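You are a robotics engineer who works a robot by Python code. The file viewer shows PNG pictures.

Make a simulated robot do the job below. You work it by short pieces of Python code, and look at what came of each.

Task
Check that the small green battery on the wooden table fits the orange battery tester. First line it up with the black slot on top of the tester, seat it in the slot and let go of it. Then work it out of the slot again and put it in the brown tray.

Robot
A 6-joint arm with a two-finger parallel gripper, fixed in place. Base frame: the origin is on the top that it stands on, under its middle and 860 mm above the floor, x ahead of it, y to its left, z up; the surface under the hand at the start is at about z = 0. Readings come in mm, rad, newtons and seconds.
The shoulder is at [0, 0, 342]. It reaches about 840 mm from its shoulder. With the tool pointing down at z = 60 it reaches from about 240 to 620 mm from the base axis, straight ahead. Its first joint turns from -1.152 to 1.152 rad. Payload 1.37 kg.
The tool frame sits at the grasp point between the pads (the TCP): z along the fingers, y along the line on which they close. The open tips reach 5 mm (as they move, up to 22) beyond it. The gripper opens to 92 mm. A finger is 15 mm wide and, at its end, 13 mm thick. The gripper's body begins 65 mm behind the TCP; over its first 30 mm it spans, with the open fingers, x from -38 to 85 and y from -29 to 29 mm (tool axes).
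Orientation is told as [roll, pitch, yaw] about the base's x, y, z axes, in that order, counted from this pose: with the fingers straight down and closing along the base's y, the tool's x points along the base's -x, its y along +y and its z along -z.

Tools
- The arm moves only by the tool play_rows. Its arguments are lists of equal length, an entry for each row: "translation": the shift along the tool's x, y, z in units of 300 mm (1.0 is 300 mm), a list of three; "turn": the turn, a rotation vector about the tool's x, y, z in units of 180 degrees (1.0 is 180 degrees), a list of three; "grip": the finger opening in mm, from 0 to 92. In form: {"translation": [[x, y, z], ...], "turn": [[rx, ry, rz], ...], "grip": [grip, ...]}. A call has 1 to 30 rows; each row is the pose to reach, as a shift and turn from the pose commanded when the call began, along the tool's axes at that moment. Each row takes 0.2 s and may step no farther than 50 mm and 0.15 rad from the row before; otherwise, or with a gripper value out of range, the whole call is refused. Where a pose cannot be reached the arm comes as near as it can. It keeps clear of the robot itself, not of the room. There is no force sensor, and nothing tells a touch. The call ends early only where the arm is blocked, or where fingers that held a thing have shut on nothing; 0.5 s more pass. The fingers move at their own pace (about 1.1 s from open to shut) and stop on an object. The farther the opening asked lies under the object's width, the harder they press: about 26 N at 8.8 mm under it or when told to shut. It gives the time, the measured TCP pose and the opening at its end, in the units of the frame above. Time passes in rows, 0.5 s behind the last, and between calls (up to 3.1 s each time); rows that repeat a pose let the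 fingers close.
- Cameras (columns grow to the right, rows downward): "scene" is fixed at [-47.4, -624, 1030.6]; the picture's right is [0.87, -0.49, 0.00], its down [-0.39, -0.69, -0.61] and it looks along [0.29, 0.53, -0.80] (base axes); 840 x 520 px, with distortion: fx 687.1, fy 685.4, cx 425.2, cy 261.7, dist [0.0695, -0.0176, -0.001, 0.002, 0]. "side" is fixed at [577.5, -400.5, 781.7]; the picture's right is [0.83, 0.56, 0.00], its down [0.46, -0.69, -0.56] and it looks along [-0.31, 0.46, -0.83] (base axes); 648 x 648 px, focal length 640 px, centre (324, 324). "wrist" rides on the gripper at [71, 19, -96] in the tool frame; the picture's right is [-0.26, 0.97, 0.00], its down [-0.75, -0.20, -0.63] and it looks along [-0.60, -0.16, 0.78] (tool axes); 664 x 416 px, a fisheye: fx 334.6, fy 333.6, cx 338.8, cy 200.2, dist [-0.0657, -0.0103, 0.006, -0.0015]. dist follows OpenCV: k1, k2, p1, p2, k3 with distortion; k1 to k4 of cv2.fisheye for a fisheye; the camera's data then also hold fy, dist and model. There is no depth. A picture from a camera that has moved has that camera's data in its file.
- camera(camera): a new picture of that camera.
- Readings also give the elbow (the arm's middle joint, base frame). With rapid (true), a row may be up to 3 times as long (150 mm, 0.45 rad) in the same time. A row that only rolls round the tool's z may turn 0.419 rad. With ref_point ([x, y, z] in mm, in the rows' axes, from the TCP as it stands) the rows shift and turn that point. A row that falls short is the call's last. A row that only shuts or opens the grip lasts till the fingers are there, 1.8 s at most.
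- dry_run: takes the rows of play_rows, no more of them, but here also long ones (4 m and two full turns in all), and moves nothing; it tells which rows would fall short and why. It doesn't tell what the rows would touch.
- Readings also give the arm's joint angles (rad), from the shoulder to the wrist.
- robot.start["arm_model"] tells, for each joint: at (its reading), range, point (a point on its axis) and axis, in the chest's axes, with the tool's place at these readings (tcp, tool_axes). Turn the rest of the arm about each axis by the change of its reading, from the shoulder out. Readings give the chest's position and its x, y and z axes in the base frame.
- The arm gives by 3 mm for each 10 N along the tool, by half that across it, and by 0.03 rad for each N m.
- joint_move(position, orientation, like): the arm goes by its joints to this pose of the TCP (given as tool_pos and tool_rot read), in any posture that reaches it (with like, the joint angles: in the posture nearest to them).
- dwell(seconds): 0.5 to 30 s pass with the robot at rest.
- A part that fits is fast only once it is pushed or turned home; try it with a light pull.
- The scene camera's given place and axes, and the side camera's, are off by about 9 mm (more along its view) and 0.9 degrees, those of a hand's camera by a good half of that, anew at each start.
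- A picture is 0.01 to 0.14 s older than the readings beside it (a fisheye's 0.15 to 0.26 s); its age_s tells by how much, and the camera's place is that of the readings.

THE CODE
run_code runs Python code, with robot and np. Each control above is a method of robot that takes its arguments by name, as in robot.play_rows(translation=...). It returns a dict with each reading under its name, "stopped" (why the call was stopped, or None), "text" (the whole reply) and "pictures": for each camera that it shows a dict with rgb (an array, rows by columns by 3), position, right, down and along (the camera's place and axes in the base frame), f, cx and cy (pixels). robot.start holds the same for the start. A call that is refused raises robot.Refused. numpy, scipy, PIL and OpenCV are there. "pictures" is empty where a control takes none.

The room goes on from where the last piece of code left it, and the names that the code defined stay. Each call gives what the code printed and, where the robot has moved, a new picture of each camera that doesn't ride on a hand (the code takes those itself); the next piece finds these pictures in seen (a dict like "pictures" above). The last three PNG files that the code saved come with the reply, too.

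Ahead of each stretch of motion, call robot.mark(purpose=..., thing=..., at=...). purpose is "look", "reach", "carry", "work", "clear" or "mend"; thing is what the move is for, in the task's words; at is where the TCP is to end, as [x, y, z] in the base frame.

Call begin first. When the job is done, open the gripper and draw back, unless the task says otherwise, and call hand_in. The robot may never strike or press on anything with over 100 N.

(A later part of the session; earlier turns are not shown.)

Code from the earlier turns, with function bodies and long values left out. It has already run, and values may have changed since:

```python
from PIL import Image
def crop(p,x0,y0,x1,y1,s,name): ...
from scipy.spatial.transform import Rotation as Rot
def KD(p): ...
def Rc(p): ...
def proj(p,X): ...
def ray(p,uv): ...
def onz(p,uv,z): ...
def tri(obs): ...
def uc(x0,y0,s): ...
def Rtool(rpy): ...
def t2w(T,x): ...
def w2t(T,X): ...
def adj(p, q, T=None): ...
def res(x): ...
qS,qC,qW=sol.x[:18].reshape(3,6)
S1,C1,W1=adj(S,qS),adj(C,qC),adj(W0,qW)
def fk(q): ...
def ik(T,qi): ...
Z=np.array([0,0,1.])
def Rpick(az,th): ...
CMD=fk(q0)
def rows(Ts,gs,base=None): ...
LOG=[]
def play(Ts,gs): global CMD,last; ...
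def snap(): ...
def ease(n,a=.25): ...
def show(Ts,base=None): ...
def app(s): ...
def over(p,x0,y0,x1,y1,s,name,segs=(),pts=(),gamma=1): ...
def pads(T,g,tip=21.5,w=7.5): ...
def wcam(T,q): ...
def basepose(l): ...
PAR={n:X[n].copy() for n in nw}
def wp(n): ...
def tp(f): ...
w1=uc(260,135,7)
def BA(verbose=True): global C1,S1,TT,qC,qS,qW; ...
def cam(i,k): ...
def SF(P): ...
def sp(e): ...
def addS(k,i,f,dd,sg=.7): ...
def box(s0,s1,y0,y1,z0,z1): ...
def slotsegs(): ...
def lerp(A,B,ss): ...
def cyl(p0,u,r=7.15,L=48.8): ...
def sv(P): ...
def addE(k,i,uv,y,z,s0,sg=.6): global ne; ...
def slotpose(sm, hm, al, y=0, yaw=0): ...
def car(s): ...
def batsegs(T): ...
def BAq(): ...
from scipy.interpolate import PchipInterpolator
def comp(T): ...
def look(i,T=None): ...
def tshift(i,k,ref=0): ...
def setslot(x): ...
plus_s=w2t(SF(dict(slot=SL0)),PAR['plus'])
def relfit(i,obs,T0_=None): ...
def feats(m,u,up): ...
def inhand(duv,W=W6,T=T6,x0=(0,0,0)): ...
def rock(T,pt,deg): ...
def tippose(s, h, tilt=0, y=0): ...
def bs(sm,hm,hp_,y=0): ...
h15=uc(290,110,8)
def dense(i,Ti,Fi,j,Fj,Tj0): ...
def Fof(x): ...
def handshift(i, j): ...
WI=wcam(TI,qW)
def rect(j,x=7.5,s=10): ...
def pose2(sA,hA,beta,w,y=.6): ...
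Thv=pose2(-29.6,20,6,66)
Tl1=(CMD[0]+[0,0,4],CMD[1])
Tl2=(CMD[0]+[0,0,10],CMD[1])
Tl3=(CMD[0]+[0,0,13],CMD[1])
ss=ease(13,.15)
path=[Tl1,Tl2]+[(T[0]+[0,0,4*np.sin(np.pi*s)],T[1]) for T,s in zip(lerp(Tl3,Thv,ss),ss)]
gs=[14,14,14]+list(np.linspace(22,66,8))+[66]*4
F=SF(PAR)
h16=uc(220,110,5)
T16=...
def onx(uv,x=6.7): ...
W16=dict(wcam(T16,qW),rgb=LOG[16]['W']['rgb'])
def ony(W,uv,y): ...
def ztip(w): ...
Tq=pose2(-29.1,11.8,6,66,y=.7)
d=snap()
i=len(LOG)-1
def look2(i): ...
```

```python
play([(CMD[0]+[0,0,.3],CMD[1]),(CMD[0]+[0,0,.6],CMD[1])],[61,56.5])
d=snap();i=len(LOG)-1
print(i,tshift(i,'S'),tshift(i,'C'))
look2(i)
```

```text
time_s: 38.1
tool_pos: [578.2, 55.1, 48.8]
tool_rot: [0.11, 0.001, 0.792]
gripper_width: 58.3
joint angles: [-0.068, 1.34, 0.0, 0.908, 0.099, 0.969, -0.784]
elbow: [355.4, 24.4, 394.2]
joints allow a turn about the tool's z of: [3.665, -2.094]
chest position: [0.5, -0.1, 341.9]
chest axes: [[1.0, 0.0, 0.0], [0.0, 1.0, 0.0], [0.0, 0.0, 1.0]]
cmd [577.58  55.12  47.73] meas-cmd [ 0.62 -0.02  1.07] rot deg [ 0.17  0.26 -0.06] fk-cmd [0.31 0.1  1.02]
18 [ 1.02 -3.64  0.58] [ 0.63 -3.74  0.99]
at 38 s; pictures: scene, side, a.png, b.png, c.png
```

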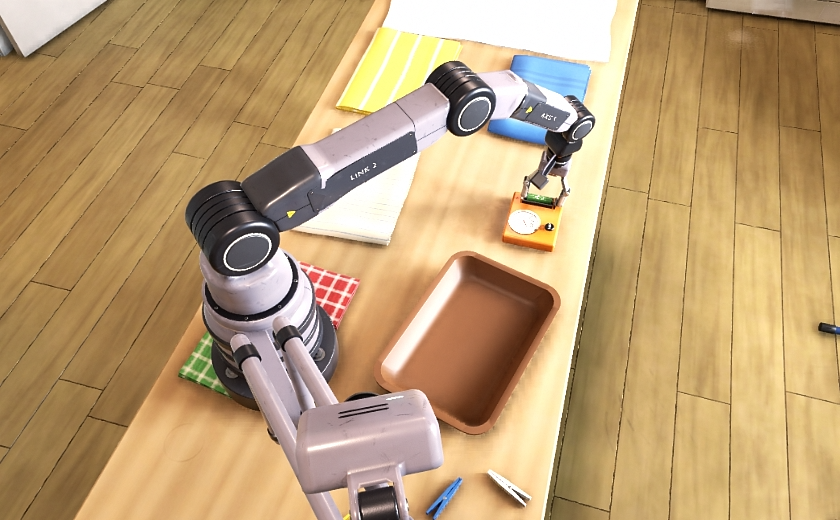

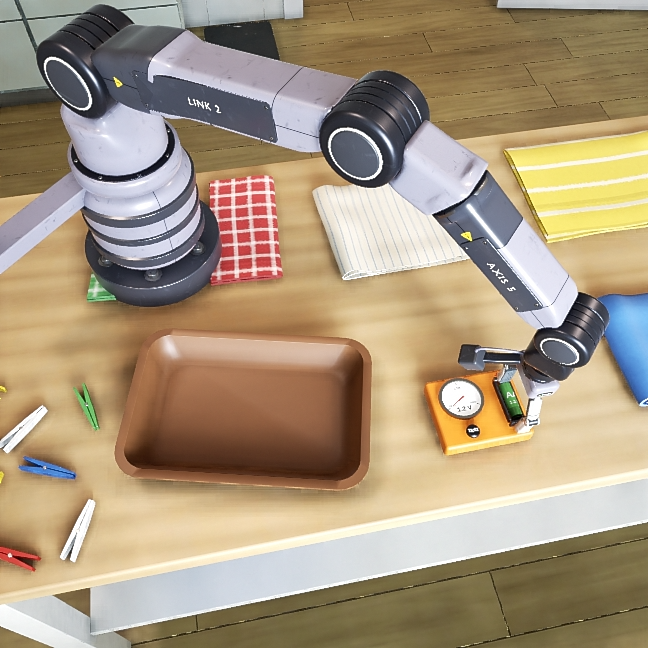

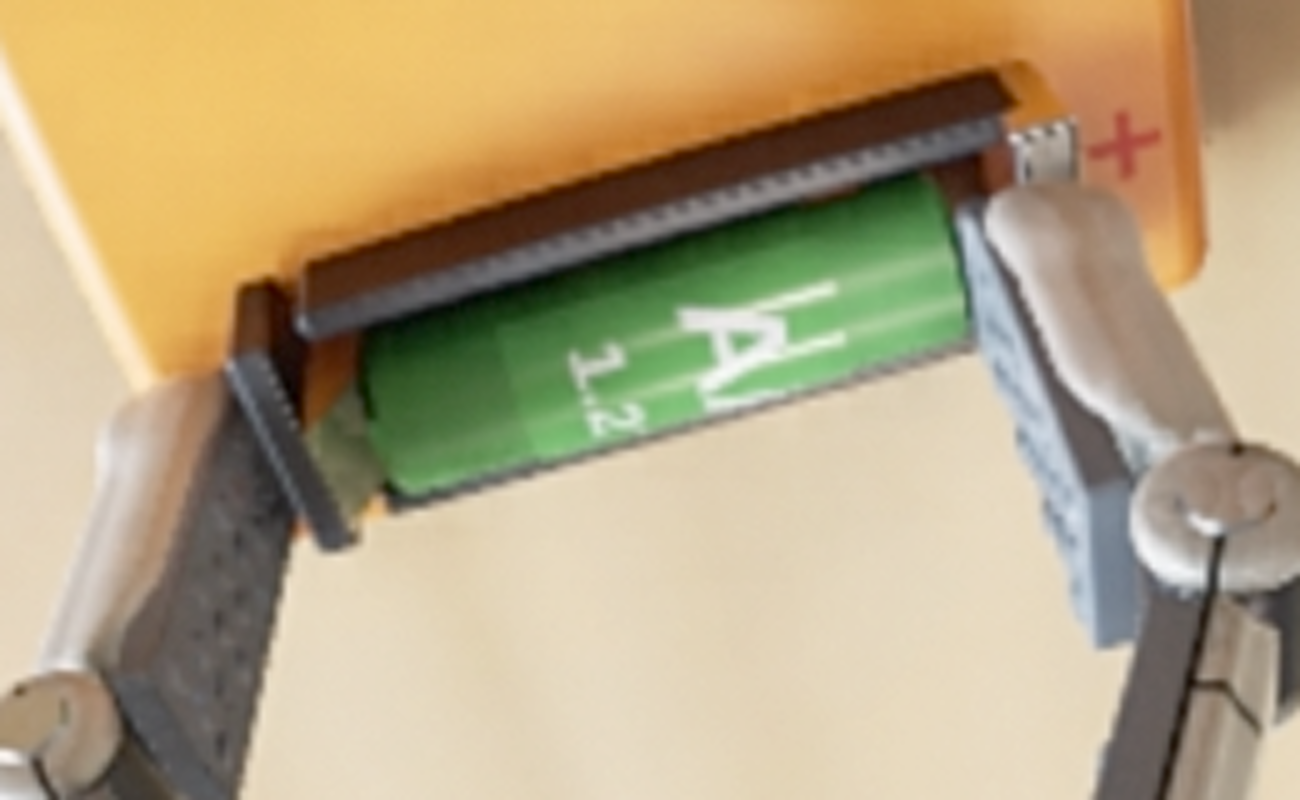

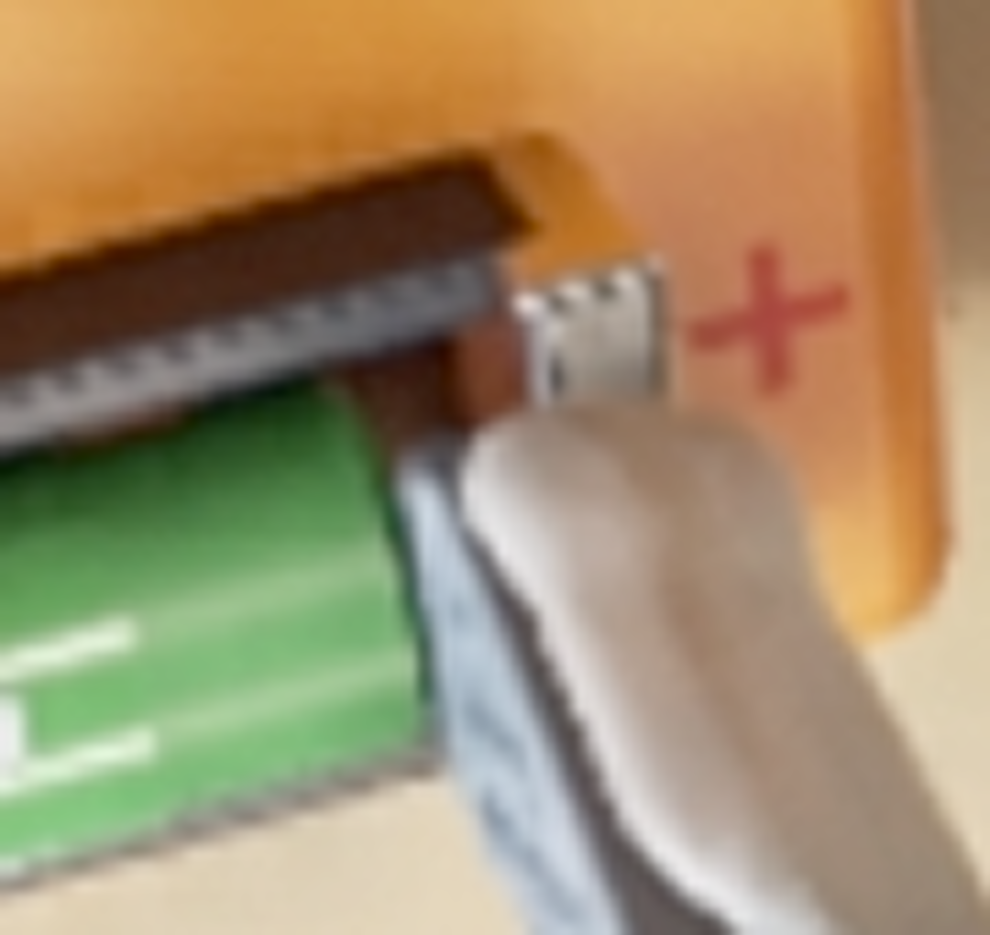

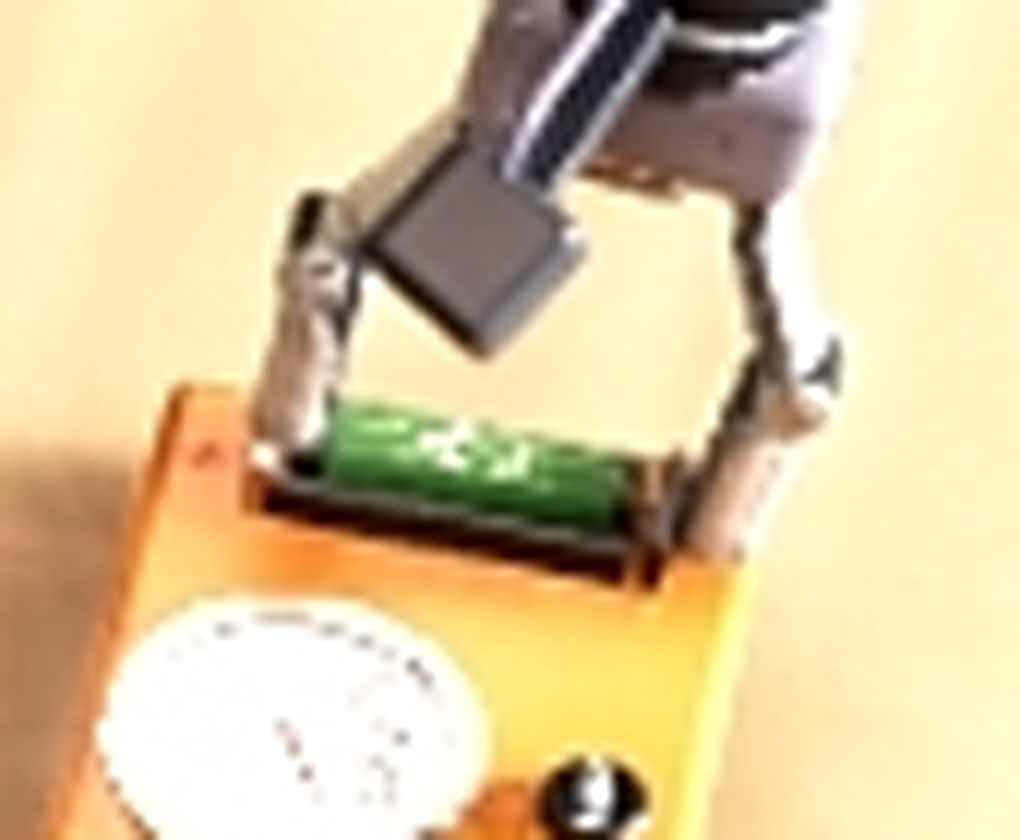

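```python
setslot([.95,-3.66,.65]);F=SF(PAR)
def rockx(T,pt,deg,dz=0):
    R=T[1]@Rot.from_euler('x',deg,degrees=True).as_matrix();pt=np.array(pt,float)
    return (t2w(T,pt)-R@pt+[0,0,dz],R)
pB=[0,-29.15,ztip(58.3)-1.5]
path=[rockx(CMD,pB,-7.6*s,.7*min(1,3*s)) for s in ease(7,.25)]
print(w2t(F,t2w(CMD,[0,29.15,15])),w2t(F,t2w(path[-1],[0,29.15,15])))
robot.mark(purpose='work',thing='lever the plus end of the small green battery out of the slot',at=path[-1][0].round(1).tolist())
play(path,56.5)
d=snap();i=len(LOG)-1
print(i,tshift(i,'S'),tshift(i,'C'))
look2(i)
over(cam(i,'W'),375,95,465,180,11,'b.png',gamma=.7)
```

```text
[-22.98   0.82  11.9 ] [-21.6    0.81  20.2 ]
time_s: 39.9
tool_pos: [578.9, 53.1, 52.0]
tool_rot: [0.234, 0.002, 0.794]
gripper_width: 58.3
joint angles: [-0.033, 1.412, 0.0, 0.733, 0.185, 1.168, -0.845]
elbow: [359.3, 13.1, 368.4]
joints allow a turn about the tool's z of: [3.84, -2.094]
chest position: [0.5, -0.1, 341.9]
chest axes: [[1.0, 0.0, 0.0], [0.0, 1.0, 0.0], [0.0, 0.0, 1.0]]
cmd [579.48  53.24  51.89] meas-cmd [-0.58 -0.14  0.11] rot deg [-0.22 -0.06  0.05] fk-cmd [-0.62 -1.26  0.69]
19 [ 0.97 -4.83  0.45] [ 0.81 -4.93  0.76]
at 40 s; pictures: scene, side, a.png, c.png, b.png
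```

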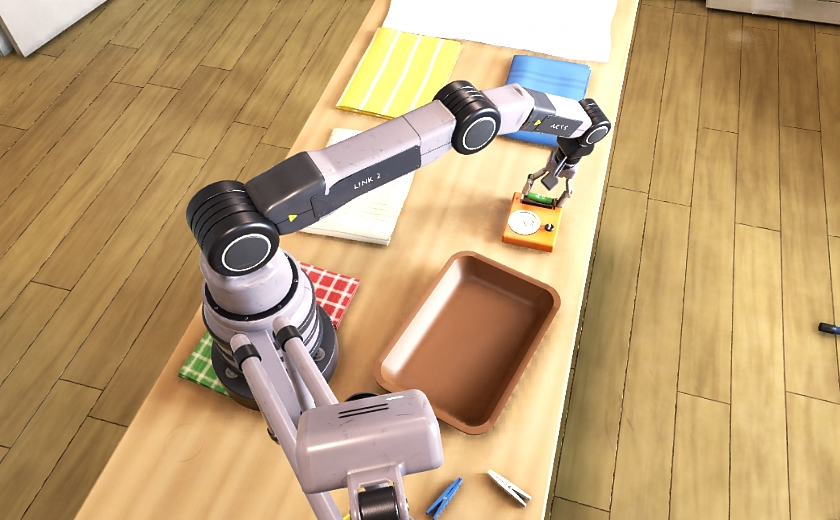

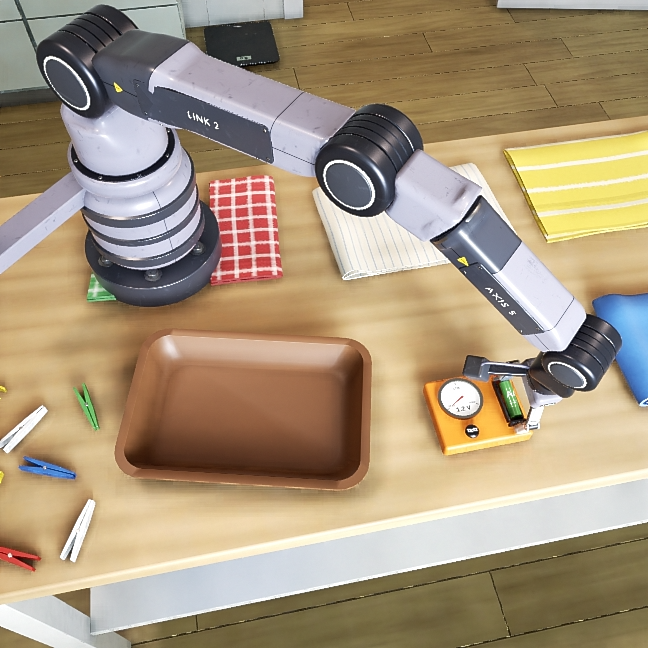

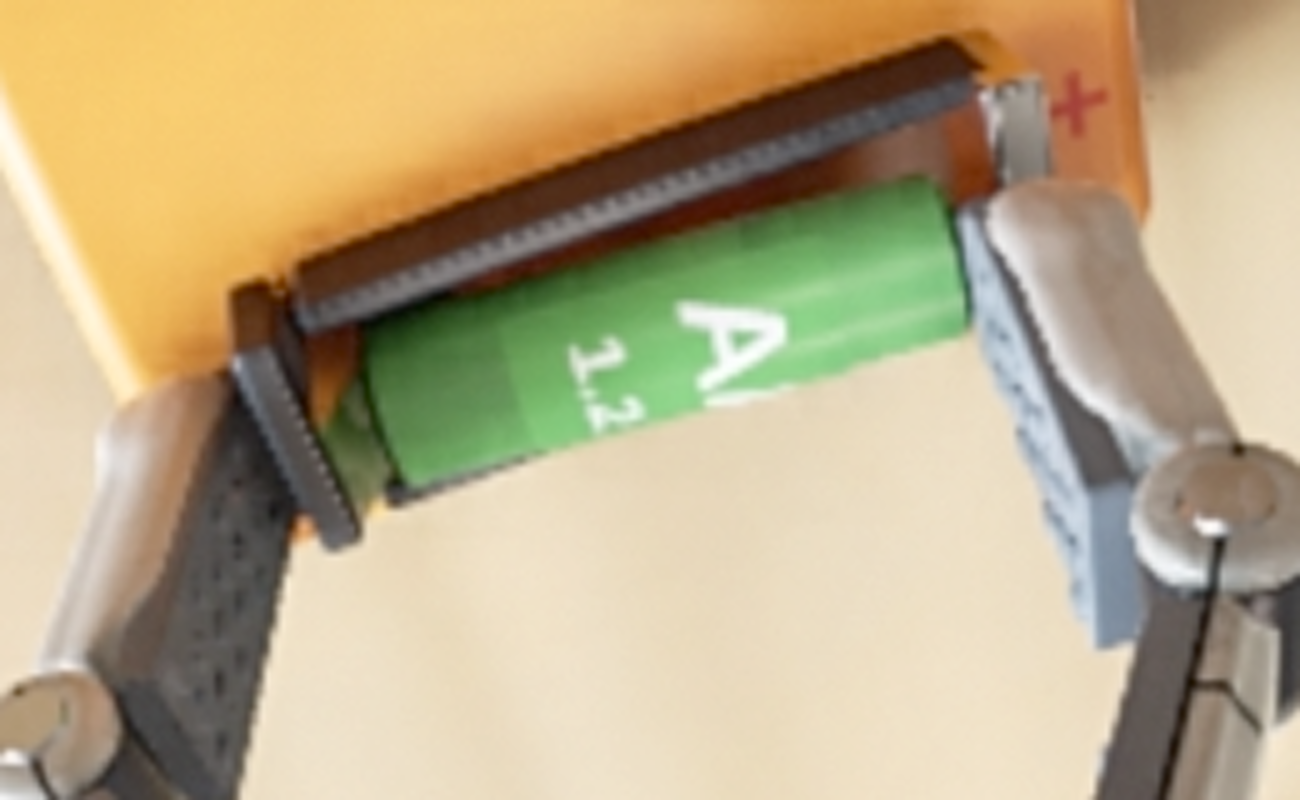

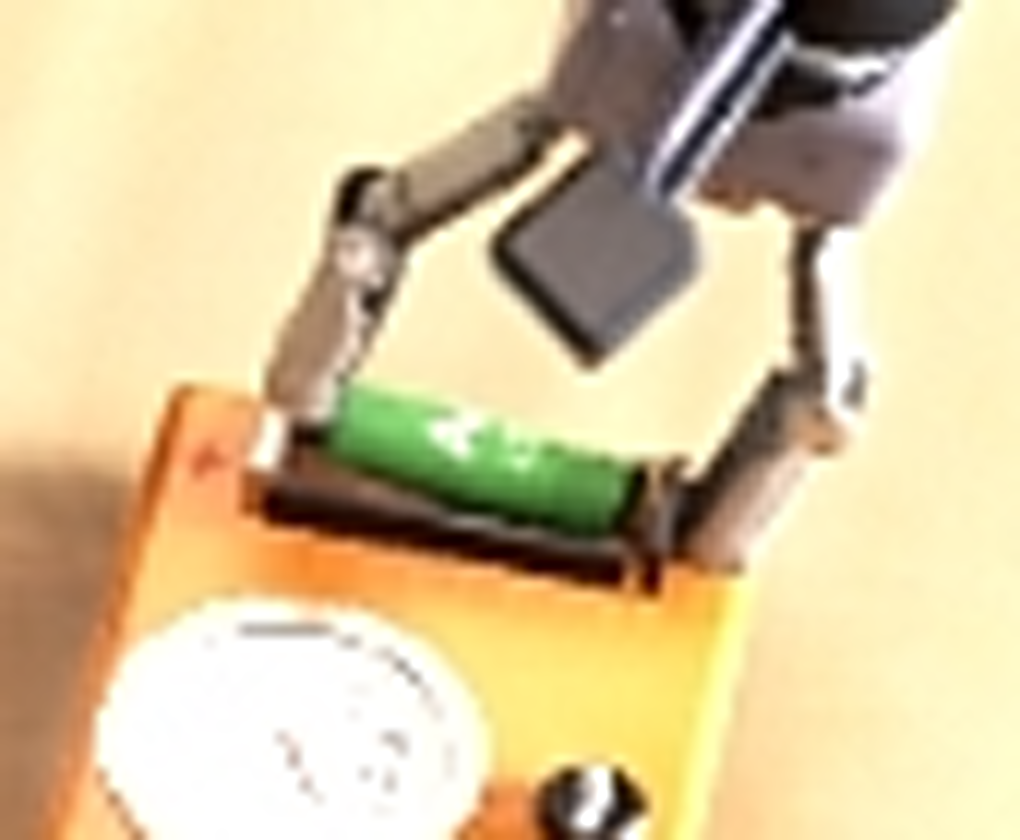

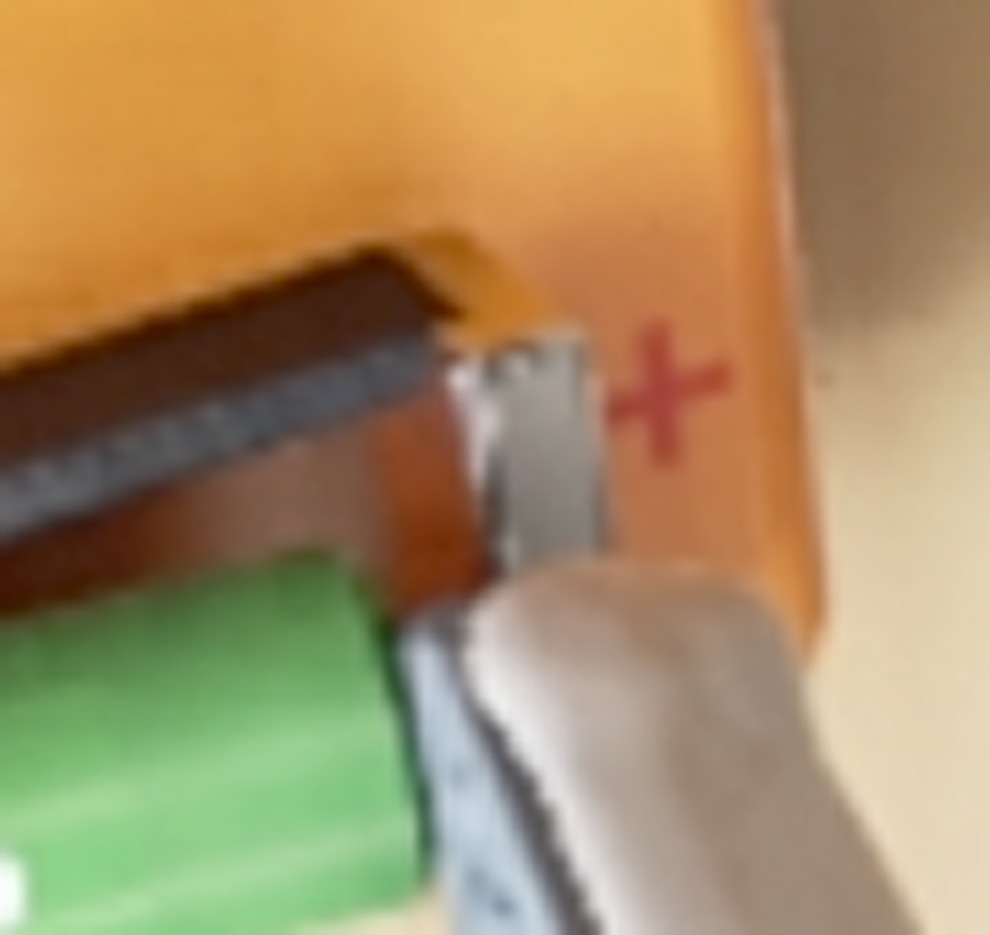

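```python
play([(CMD[0]+[0,0,-dz],CMD[1]) for dz in(.6,1.0,1.2,1.2)],[59.6,62.7,65.8,69])
d=snap();i=len(LOG)-1
print(i,tshift(i,'S'),tshift(i,'C'))
look2(i)
over(cam(i,'W'),375,105,465,190,11,'b.png',gamma=.7)
```

```text
time_s: 41.0
tool_pos: [578.7, 53.1, 50.6]
tool_rot: [0.234, 0.002, 0.792]
gripper_width: 68.4
joint angles: [-0.035, 1.419, 0.0, 0.726, 0.183, 1.168, -0.841]
elbow: [357.5, 12.5, 366.1]
joints allow a turn about the tool's z of: [3.84, -2.094]
chest position: [0.5, -0.1, 341.9]
chest axes: [[1.0, 0.0, 0.0], [0.0, 1.0, 0.0], [0.0, 0.0, 1.0]]
cmd [579.48  53.24  50.69] meas-cmd [-0.78 -0.14 -0.09] rot deg [-0.22 -0.06 -0.06] fk-cmd [-0.57 -0.45 -0.67]
20 [ 3.46 -3.99  0.15] [ 3.24 -3.91  0.5 ]
at 41 s; pictures: scene, side, a.png, c.png, b.png
```

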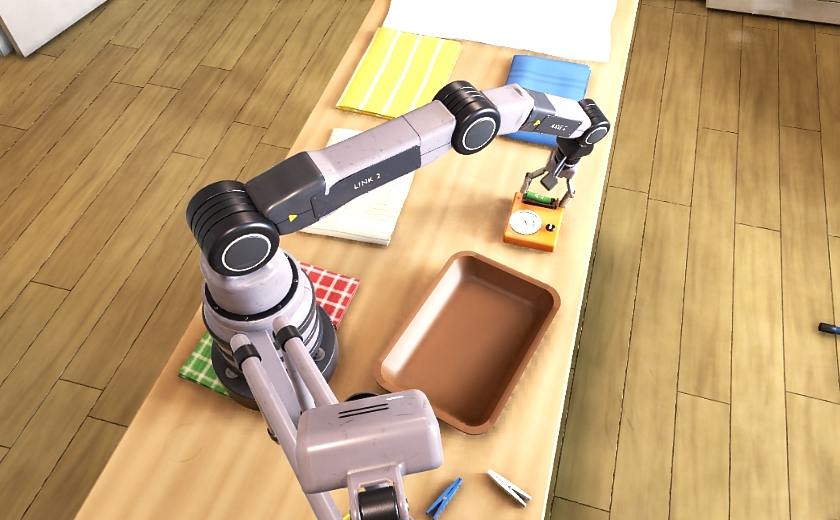

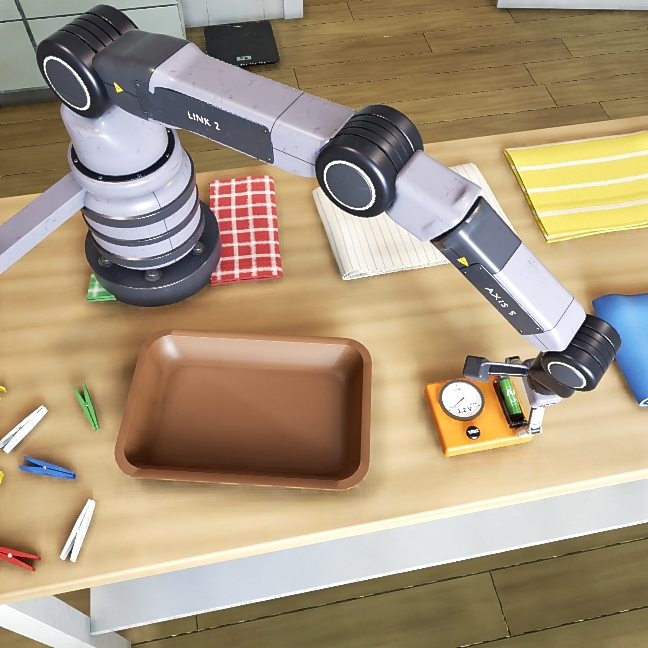

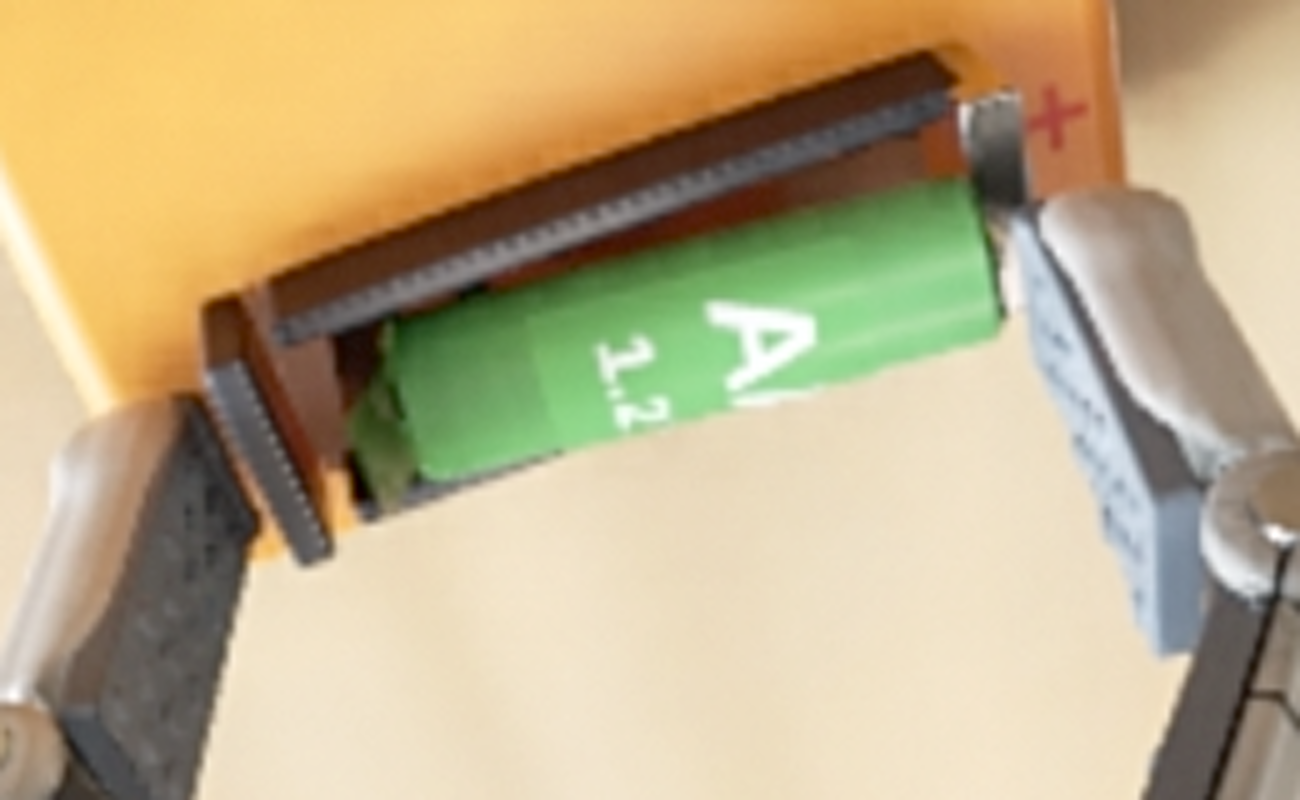

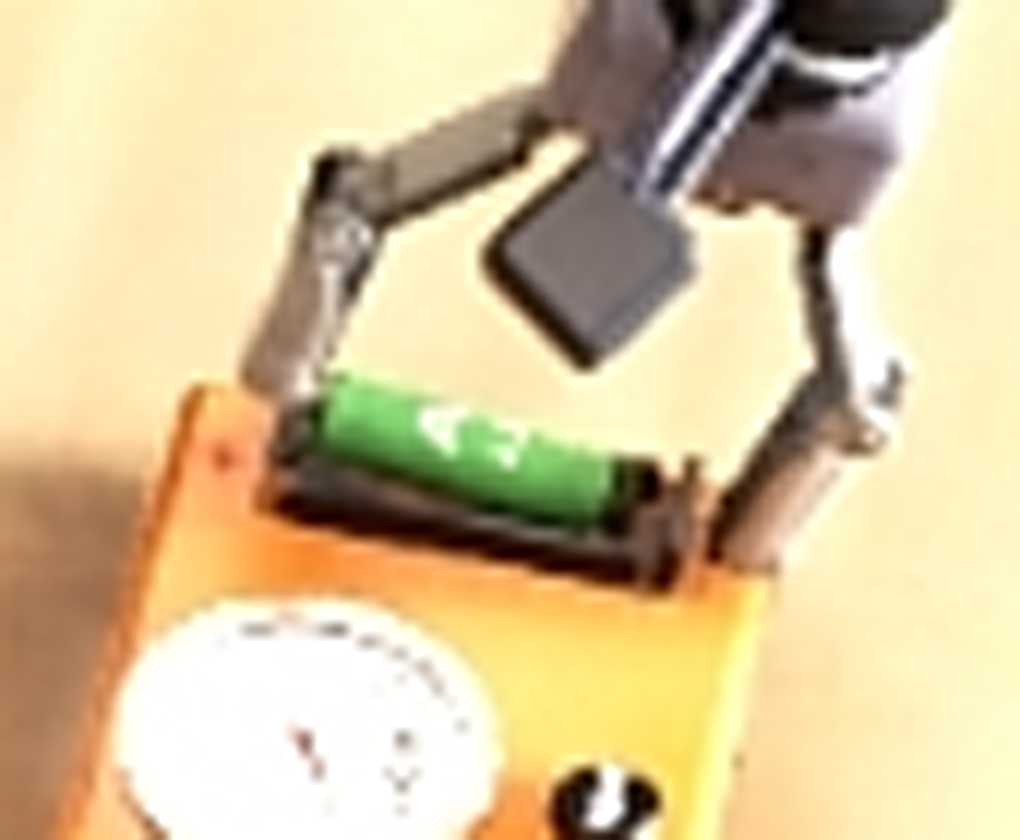

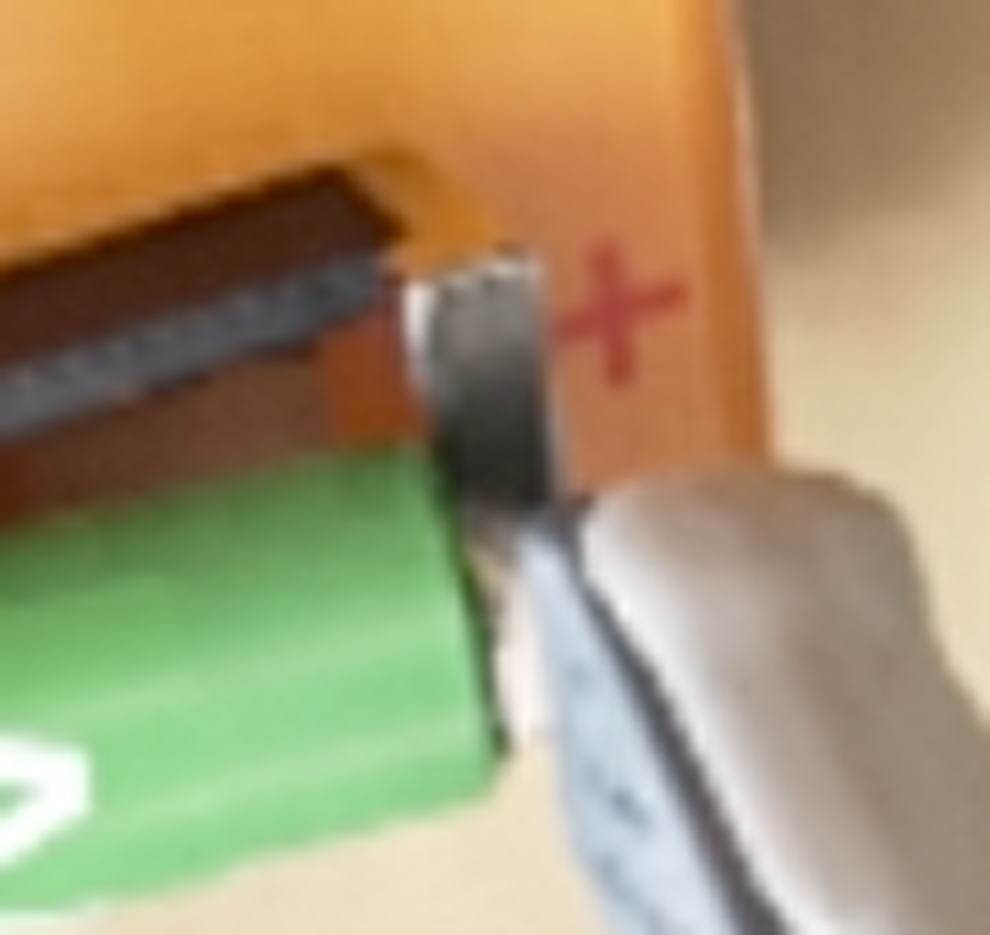

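```python
setslot([3.38,-3.96,.27]);F=SF(PAR)
Thv=tippose(-16,28,0,.3)
up=-CMD[1][:,2]*.5+Z*.5
Tl=[(CMD[0]+up*k,CMD[1]) for k in(4,11,16)]
ss=ease(13,.15)
path=Tl[:2]+[(T[0]+[0,0,8*np.sin(np.pi*s)],T[1]) for T,s in zip(lerp(Tl[2],Thv,ss),ss)]
gs=[69]*4+list(np.linspace(64,22,10))+[22]
for T,g in zip(path,gs): print(round(g),w2t(F,t2w(T,[0,g/2,ztip(g)])),w2t(F,t2w(T,[0,-g/2,ztip(g)])))
robot.mark(purpose='reach',thing='raised end of the small green battery',at=tippose(-16,9.3,0,.3)[0].round(1).tolist())
play(path,gs)
d=snap();i=len(LOG)-1
print(i,tshift(i,'S'),tshift(i,'C'))
over(cam(i,'W'),280,80,400,250,6,'a.png',gamma=.7)
over(cam(i,'W'),280,80,400,250,6,'b.png',slotsegs()[:12]+bs(20.2,7.1,15.5,.3),gamma=.7)
over(cam(i,'C'),500,160,585,230,12,'c.png',bs(20.2,7.1,15.5,.3))
```

```text
69 [-28.52   0.98  25.2 ] [38.54  0.99  8.98]
69 [-27.7    0.98  32.1 ] [39.37  0.99 15.88]
69 [-27.66   2.27  37.62] [39.43 -0.22 21.7 ]
69 [-29.02   6.12  39.33] [37.6  -3.84 24.35]
64 [-28.1   10.35  39.35] [31.98 -7.75 26.71]
59 [-26.75  13.77  39.35] [ 26.2  -10.89  28.9 ]
55 [-25.    16.31  39.07] [ 20.23 -13.23  30.68]
50 [-23.05  17.94  38.43] [ 14.21 -14.77  31.92]
45 [-21.06  18.67  37.39] [  8.28 -15.54  32.56]
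41 [-19.21  18.55  35.95] [  2.58 -15.62  32.58]
36 [-17.65  17.65  34.18] [ -2.78 -15.06  32.01]
31 [-16.52  16.06  32.17] [ -7.69 -13.98  30.96]
27 [-15.94  13.9   30.05] [-12.09 -12.48  29.56]
22 [-15.9   11.4   28.41] [-15.1  -10.58  28.31]
22 [-16.    11.3   27.95] [-16.   -10.7   27.95]
time_s: 44.3
tool_pos: [562.0, 69.2, 74.9]
tool_rot: [0.0, -0.002, -0.78]
gripper_width: 22.2
joint angles: [-0.124, 1.196, 0.0, 1.157, -0.002, 0.785, 0.904]
elbow: [342.6, 41.9, 445.1]
joints allow a turn about the tool's z of: [2.094, -3.84]
chest position: [0.5, -0.1, 341.9]
chest axes: [[1.0, 0.0, 0.0], [0.0, 1.0, 0.0], [0.0, 0.0, 1.0]]
cmd [562.03  69.48  73.76] meas-cmd [-0.03 -0.28  1.14] rot deg [-0.08 -0.08 -0.12] fk-cmd [0.25 0.37 0.21]
21 [ 3.41 -4.01  0.16] [ 3.52 -3.87  0.15]
at 44 s; pictures: scene, side, a.png, b.png, c.png
```

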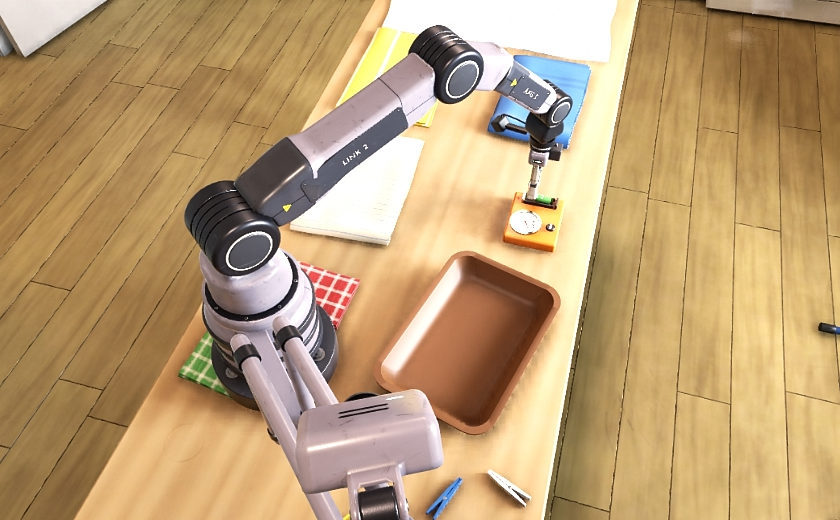

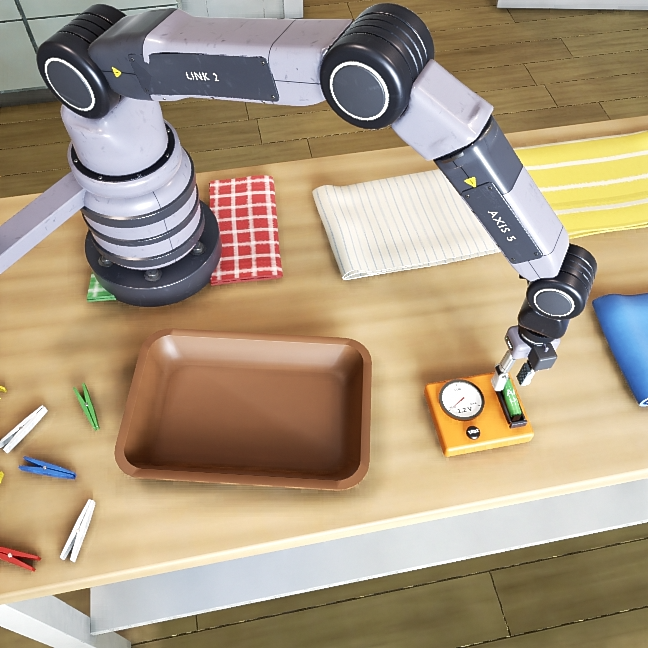

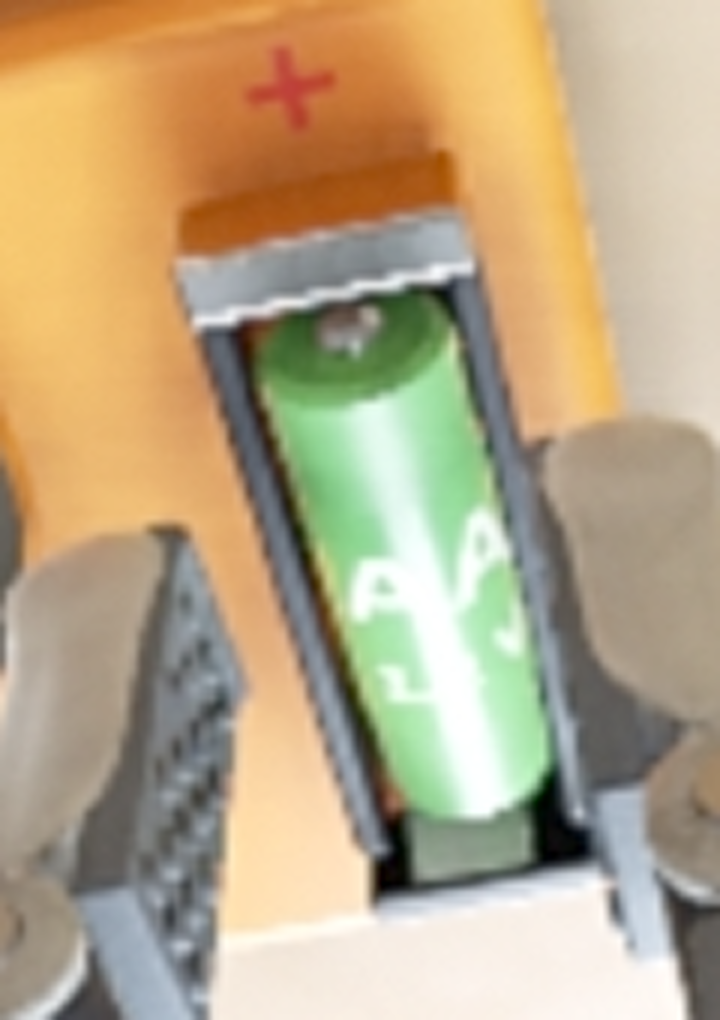

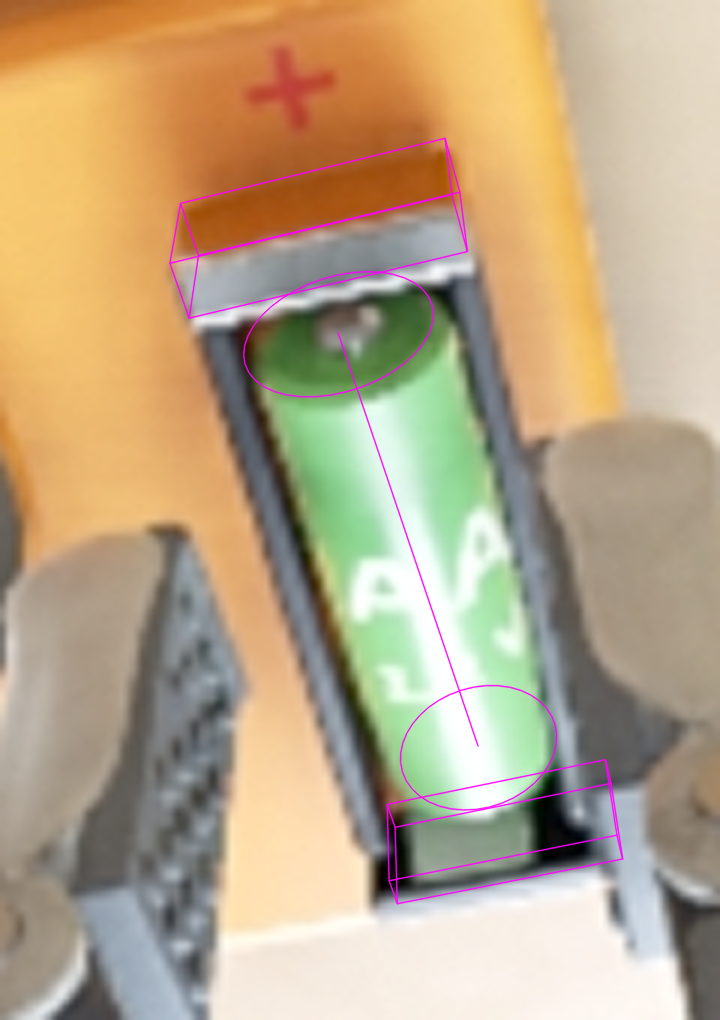

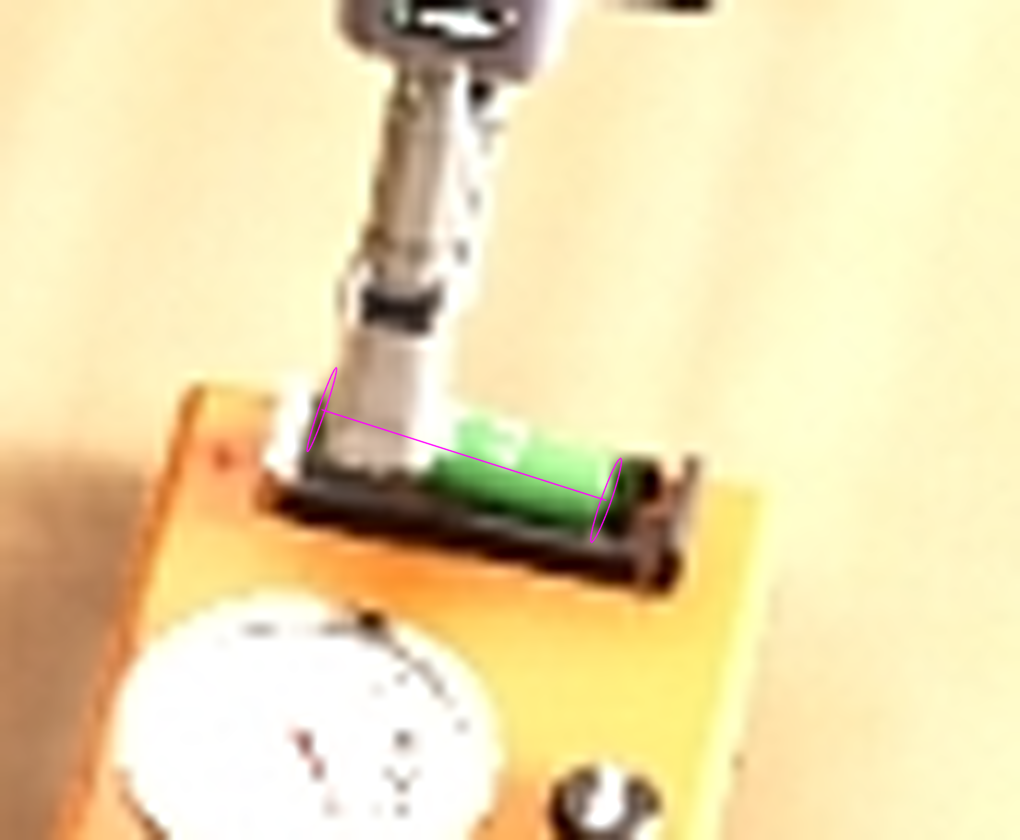

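```python
Tk=tippose(-15.5,9.4,0,.9)
play(lerp(CMD,Tk,ease(5,.3))+[Tk,Tk],[22]*5+[16,5])
d=snap();i=len(LOG)-1
print(i,tshift(i,'S'),tshift(i,'C'))
over(cam(i,'W'),290,110,390,250,7,'a.png',gamma=.7)
rim=[onz(S1,uv,41) for uv in[(372,340),(368,490),(148,329),(110,475)]];print(np.array(rim),np.mean(rim,0))
rim2=[onz(C1,uv,41) for uv in[(458,246),(565,292),(483,440),(371,381)]];print(np.array(rim2),np.mean(rim2,0))
```

```text
time_s: 46.5
tool_pos: [564.2, 68.9, 54.5]
tool_rot: [0.001, -0.001, -0.777]
gripper_width: 13.6
joint angles: [-0.124, 1.241, 0.0, 1.127, -0.002, 0.771, 0.902]
elbow: [347.5, 42.3, 429.7]
joints allow a turn about the tool's z of: [2.094, -3.84]
chest position: [0.5, -0.1, 341.9]
chest axes: [[1.0, 0.0, 0.0], [0.0, 1.0, 0.0], [0.0, 0.0, 1.0]]
cmd [562.81  69.56  55.16] meas-cmd [ 1.39 -0.66 -0.66] rot deg [ 0.   -0.08  0.05] fk-cmd [ 0.86  0.47 -0.1 ]
22 [ 3.49 -3.1  -0.04] [ 3.82 -2.94 -0.38]
[[ 377.09   30.69   41.  ]
 [ 483.87 -152.24   41.  ]
 [ 110.62 -128.72   41.  ]
 [ 216.67 -310.76   41.  ]] [ 297.06 -140.26   41.  ]
[[ 371.82   28.74   41.  ]
 [ 482.5  -149.34   41.  ]
 [ 216.1  -309.93   41.  ]
 [ 111.47 -140.35   41.  ]] [ 295.47 -142.72   41.  ]
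at 47 s; pictures: scene, side, a.png
```

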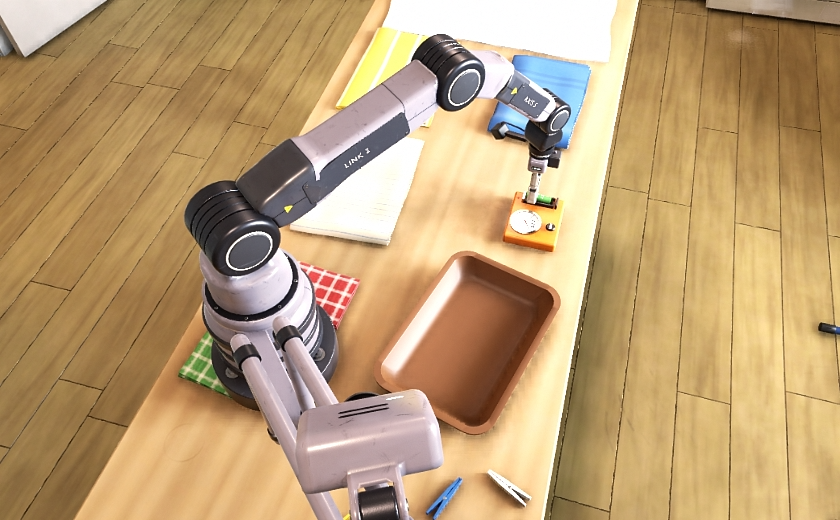

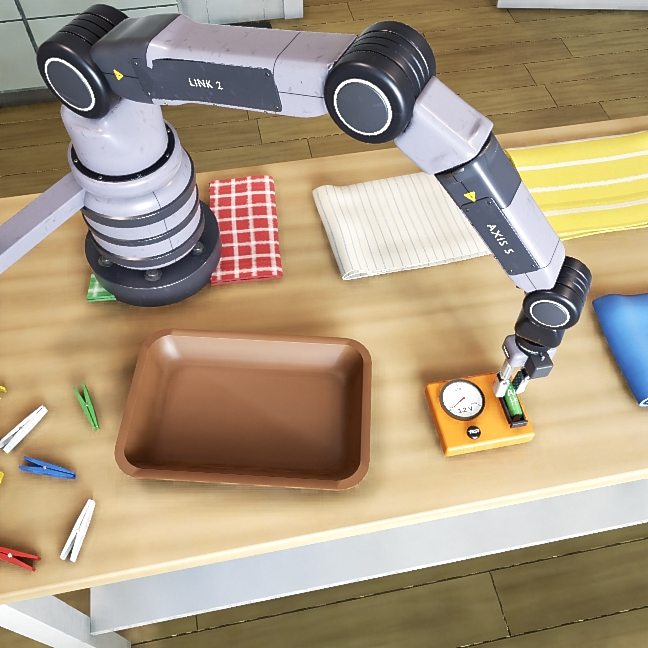

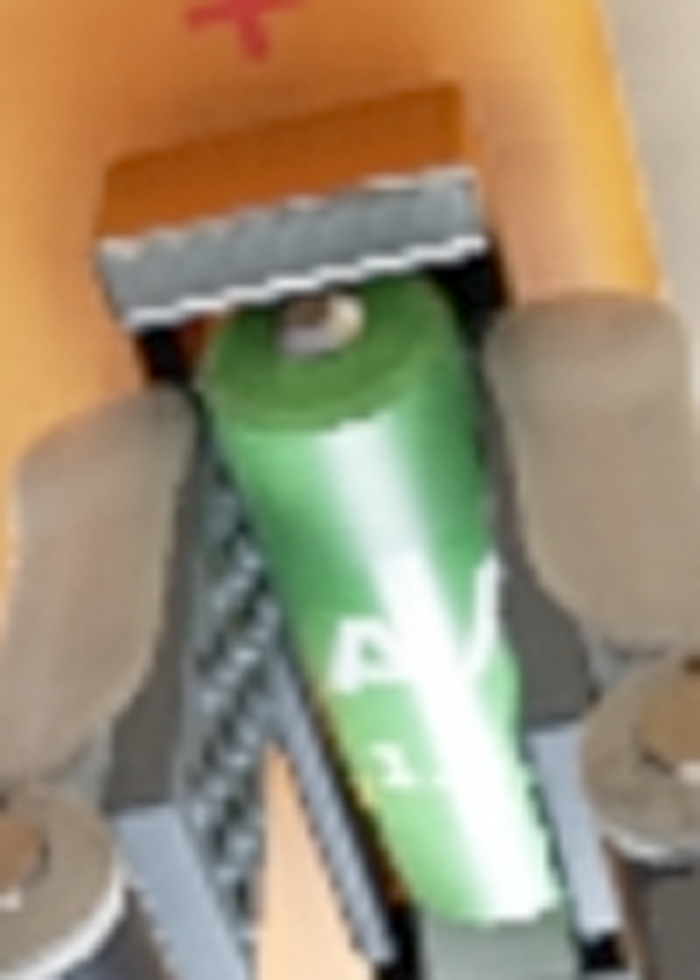

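```python
setslot([3.55,-3.06,-.1]);F=SF(PAR);e1=F[1][:,0]
m2=np.array([-35.7,0,24.1]);u2=np.array([np.cos(np.radians(9.7)),0,-np.sin(np.radians(9.7))])
key=PchipInterpolator([0,3,5,7,9],np.array([[0,0,0],[5.5,0,.3],[6,-2.8,3.5],[5,-4,16],[3,-4,36]]))
path=[]
for j in range(1,10):
    al,ds,dz=key(j);T=rock(CMD,m2,al);path.append((T[0]+ds*e1+dz*Z,T[1]))
    print(w2t(F,t2w(path[-1],m2)),w2t(F,t2w(path[-1],m2+48*u2+[1.2,0,7])))
robot.mark(purpose='work',thing='small green battery out of the slot',at=path[-1][0].round(1).tolist())
play(path,5)
d=snap();i=len(LOG)-1
print(i,tshift(i,'S'),tshift(i,'C'))
Tb=basepose(d)
over(cam(i,'W'),280,60,400,250,5,'a.png',cyl(t2w(Tb,m2),Tb[1]@u2,7.1,48),gamma=.7)
over(cam(i,'C'),500,150,585,230,11,'c.png',cyl(t2w(Tb,m2),Tb[1]@u2,7.1,48))
```

```text
[20.03  0.13  7.13] [-28.39  -0.18  10.39]
[20.03  0.13  7.23] [-28.25  -0.18  12.13]
[20.03  0.13  7.4 ] [-28.16  -0.18  13.13]
[18.84  0.13  8.41] [-29.31  -0.18  14.44]
[17.23  0.13 10.6 ] [-30.91  -0.18  16.75]
[16.42  0.13 15.56] [-31.75  -0.18  21.44]
[16.03  0.13 23.1 ] [-32.21  -0.18  28.41]
[16.03  0.13 32.05] [-32.28  -0.18  36.65]
[16.03  0.13 43.1 ] [-32.36  -0.18  46.73]
time_s: 48.8
tool_pos: [561.3, 72.6, 95.6]
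tool_rot: [-0.002, 0.054, -0.778]
gripper_width: 13.6
joint angles: [-0.112, 1.169, 0.0, 1.133, 0.054, 0.874, 0.855]
elbow: [341.9, 34.9, 454.1]
joints allow a turn about the tool's z of: [2.094, -3.84]
chest position: [0.5, -0.1, 341.9]
chest axes: [[1.0, 0.0, 0.0], [0.0, 1.0, 0.0], [0.0, 0.0, 1.0]]
cmd [560.91  71.46  93.  ] meas-cmd [0.39 1.14 2.6 ] rot deg [-0.02  0.15  0.  ] fk-cmd [-0.15 -0.27  2.02]
23 [ 5.51 -3.4  -0.58] [ 4.99 -3.55 -0.01]
at 49 s; pictures: scene, side, a.png, c.png
```

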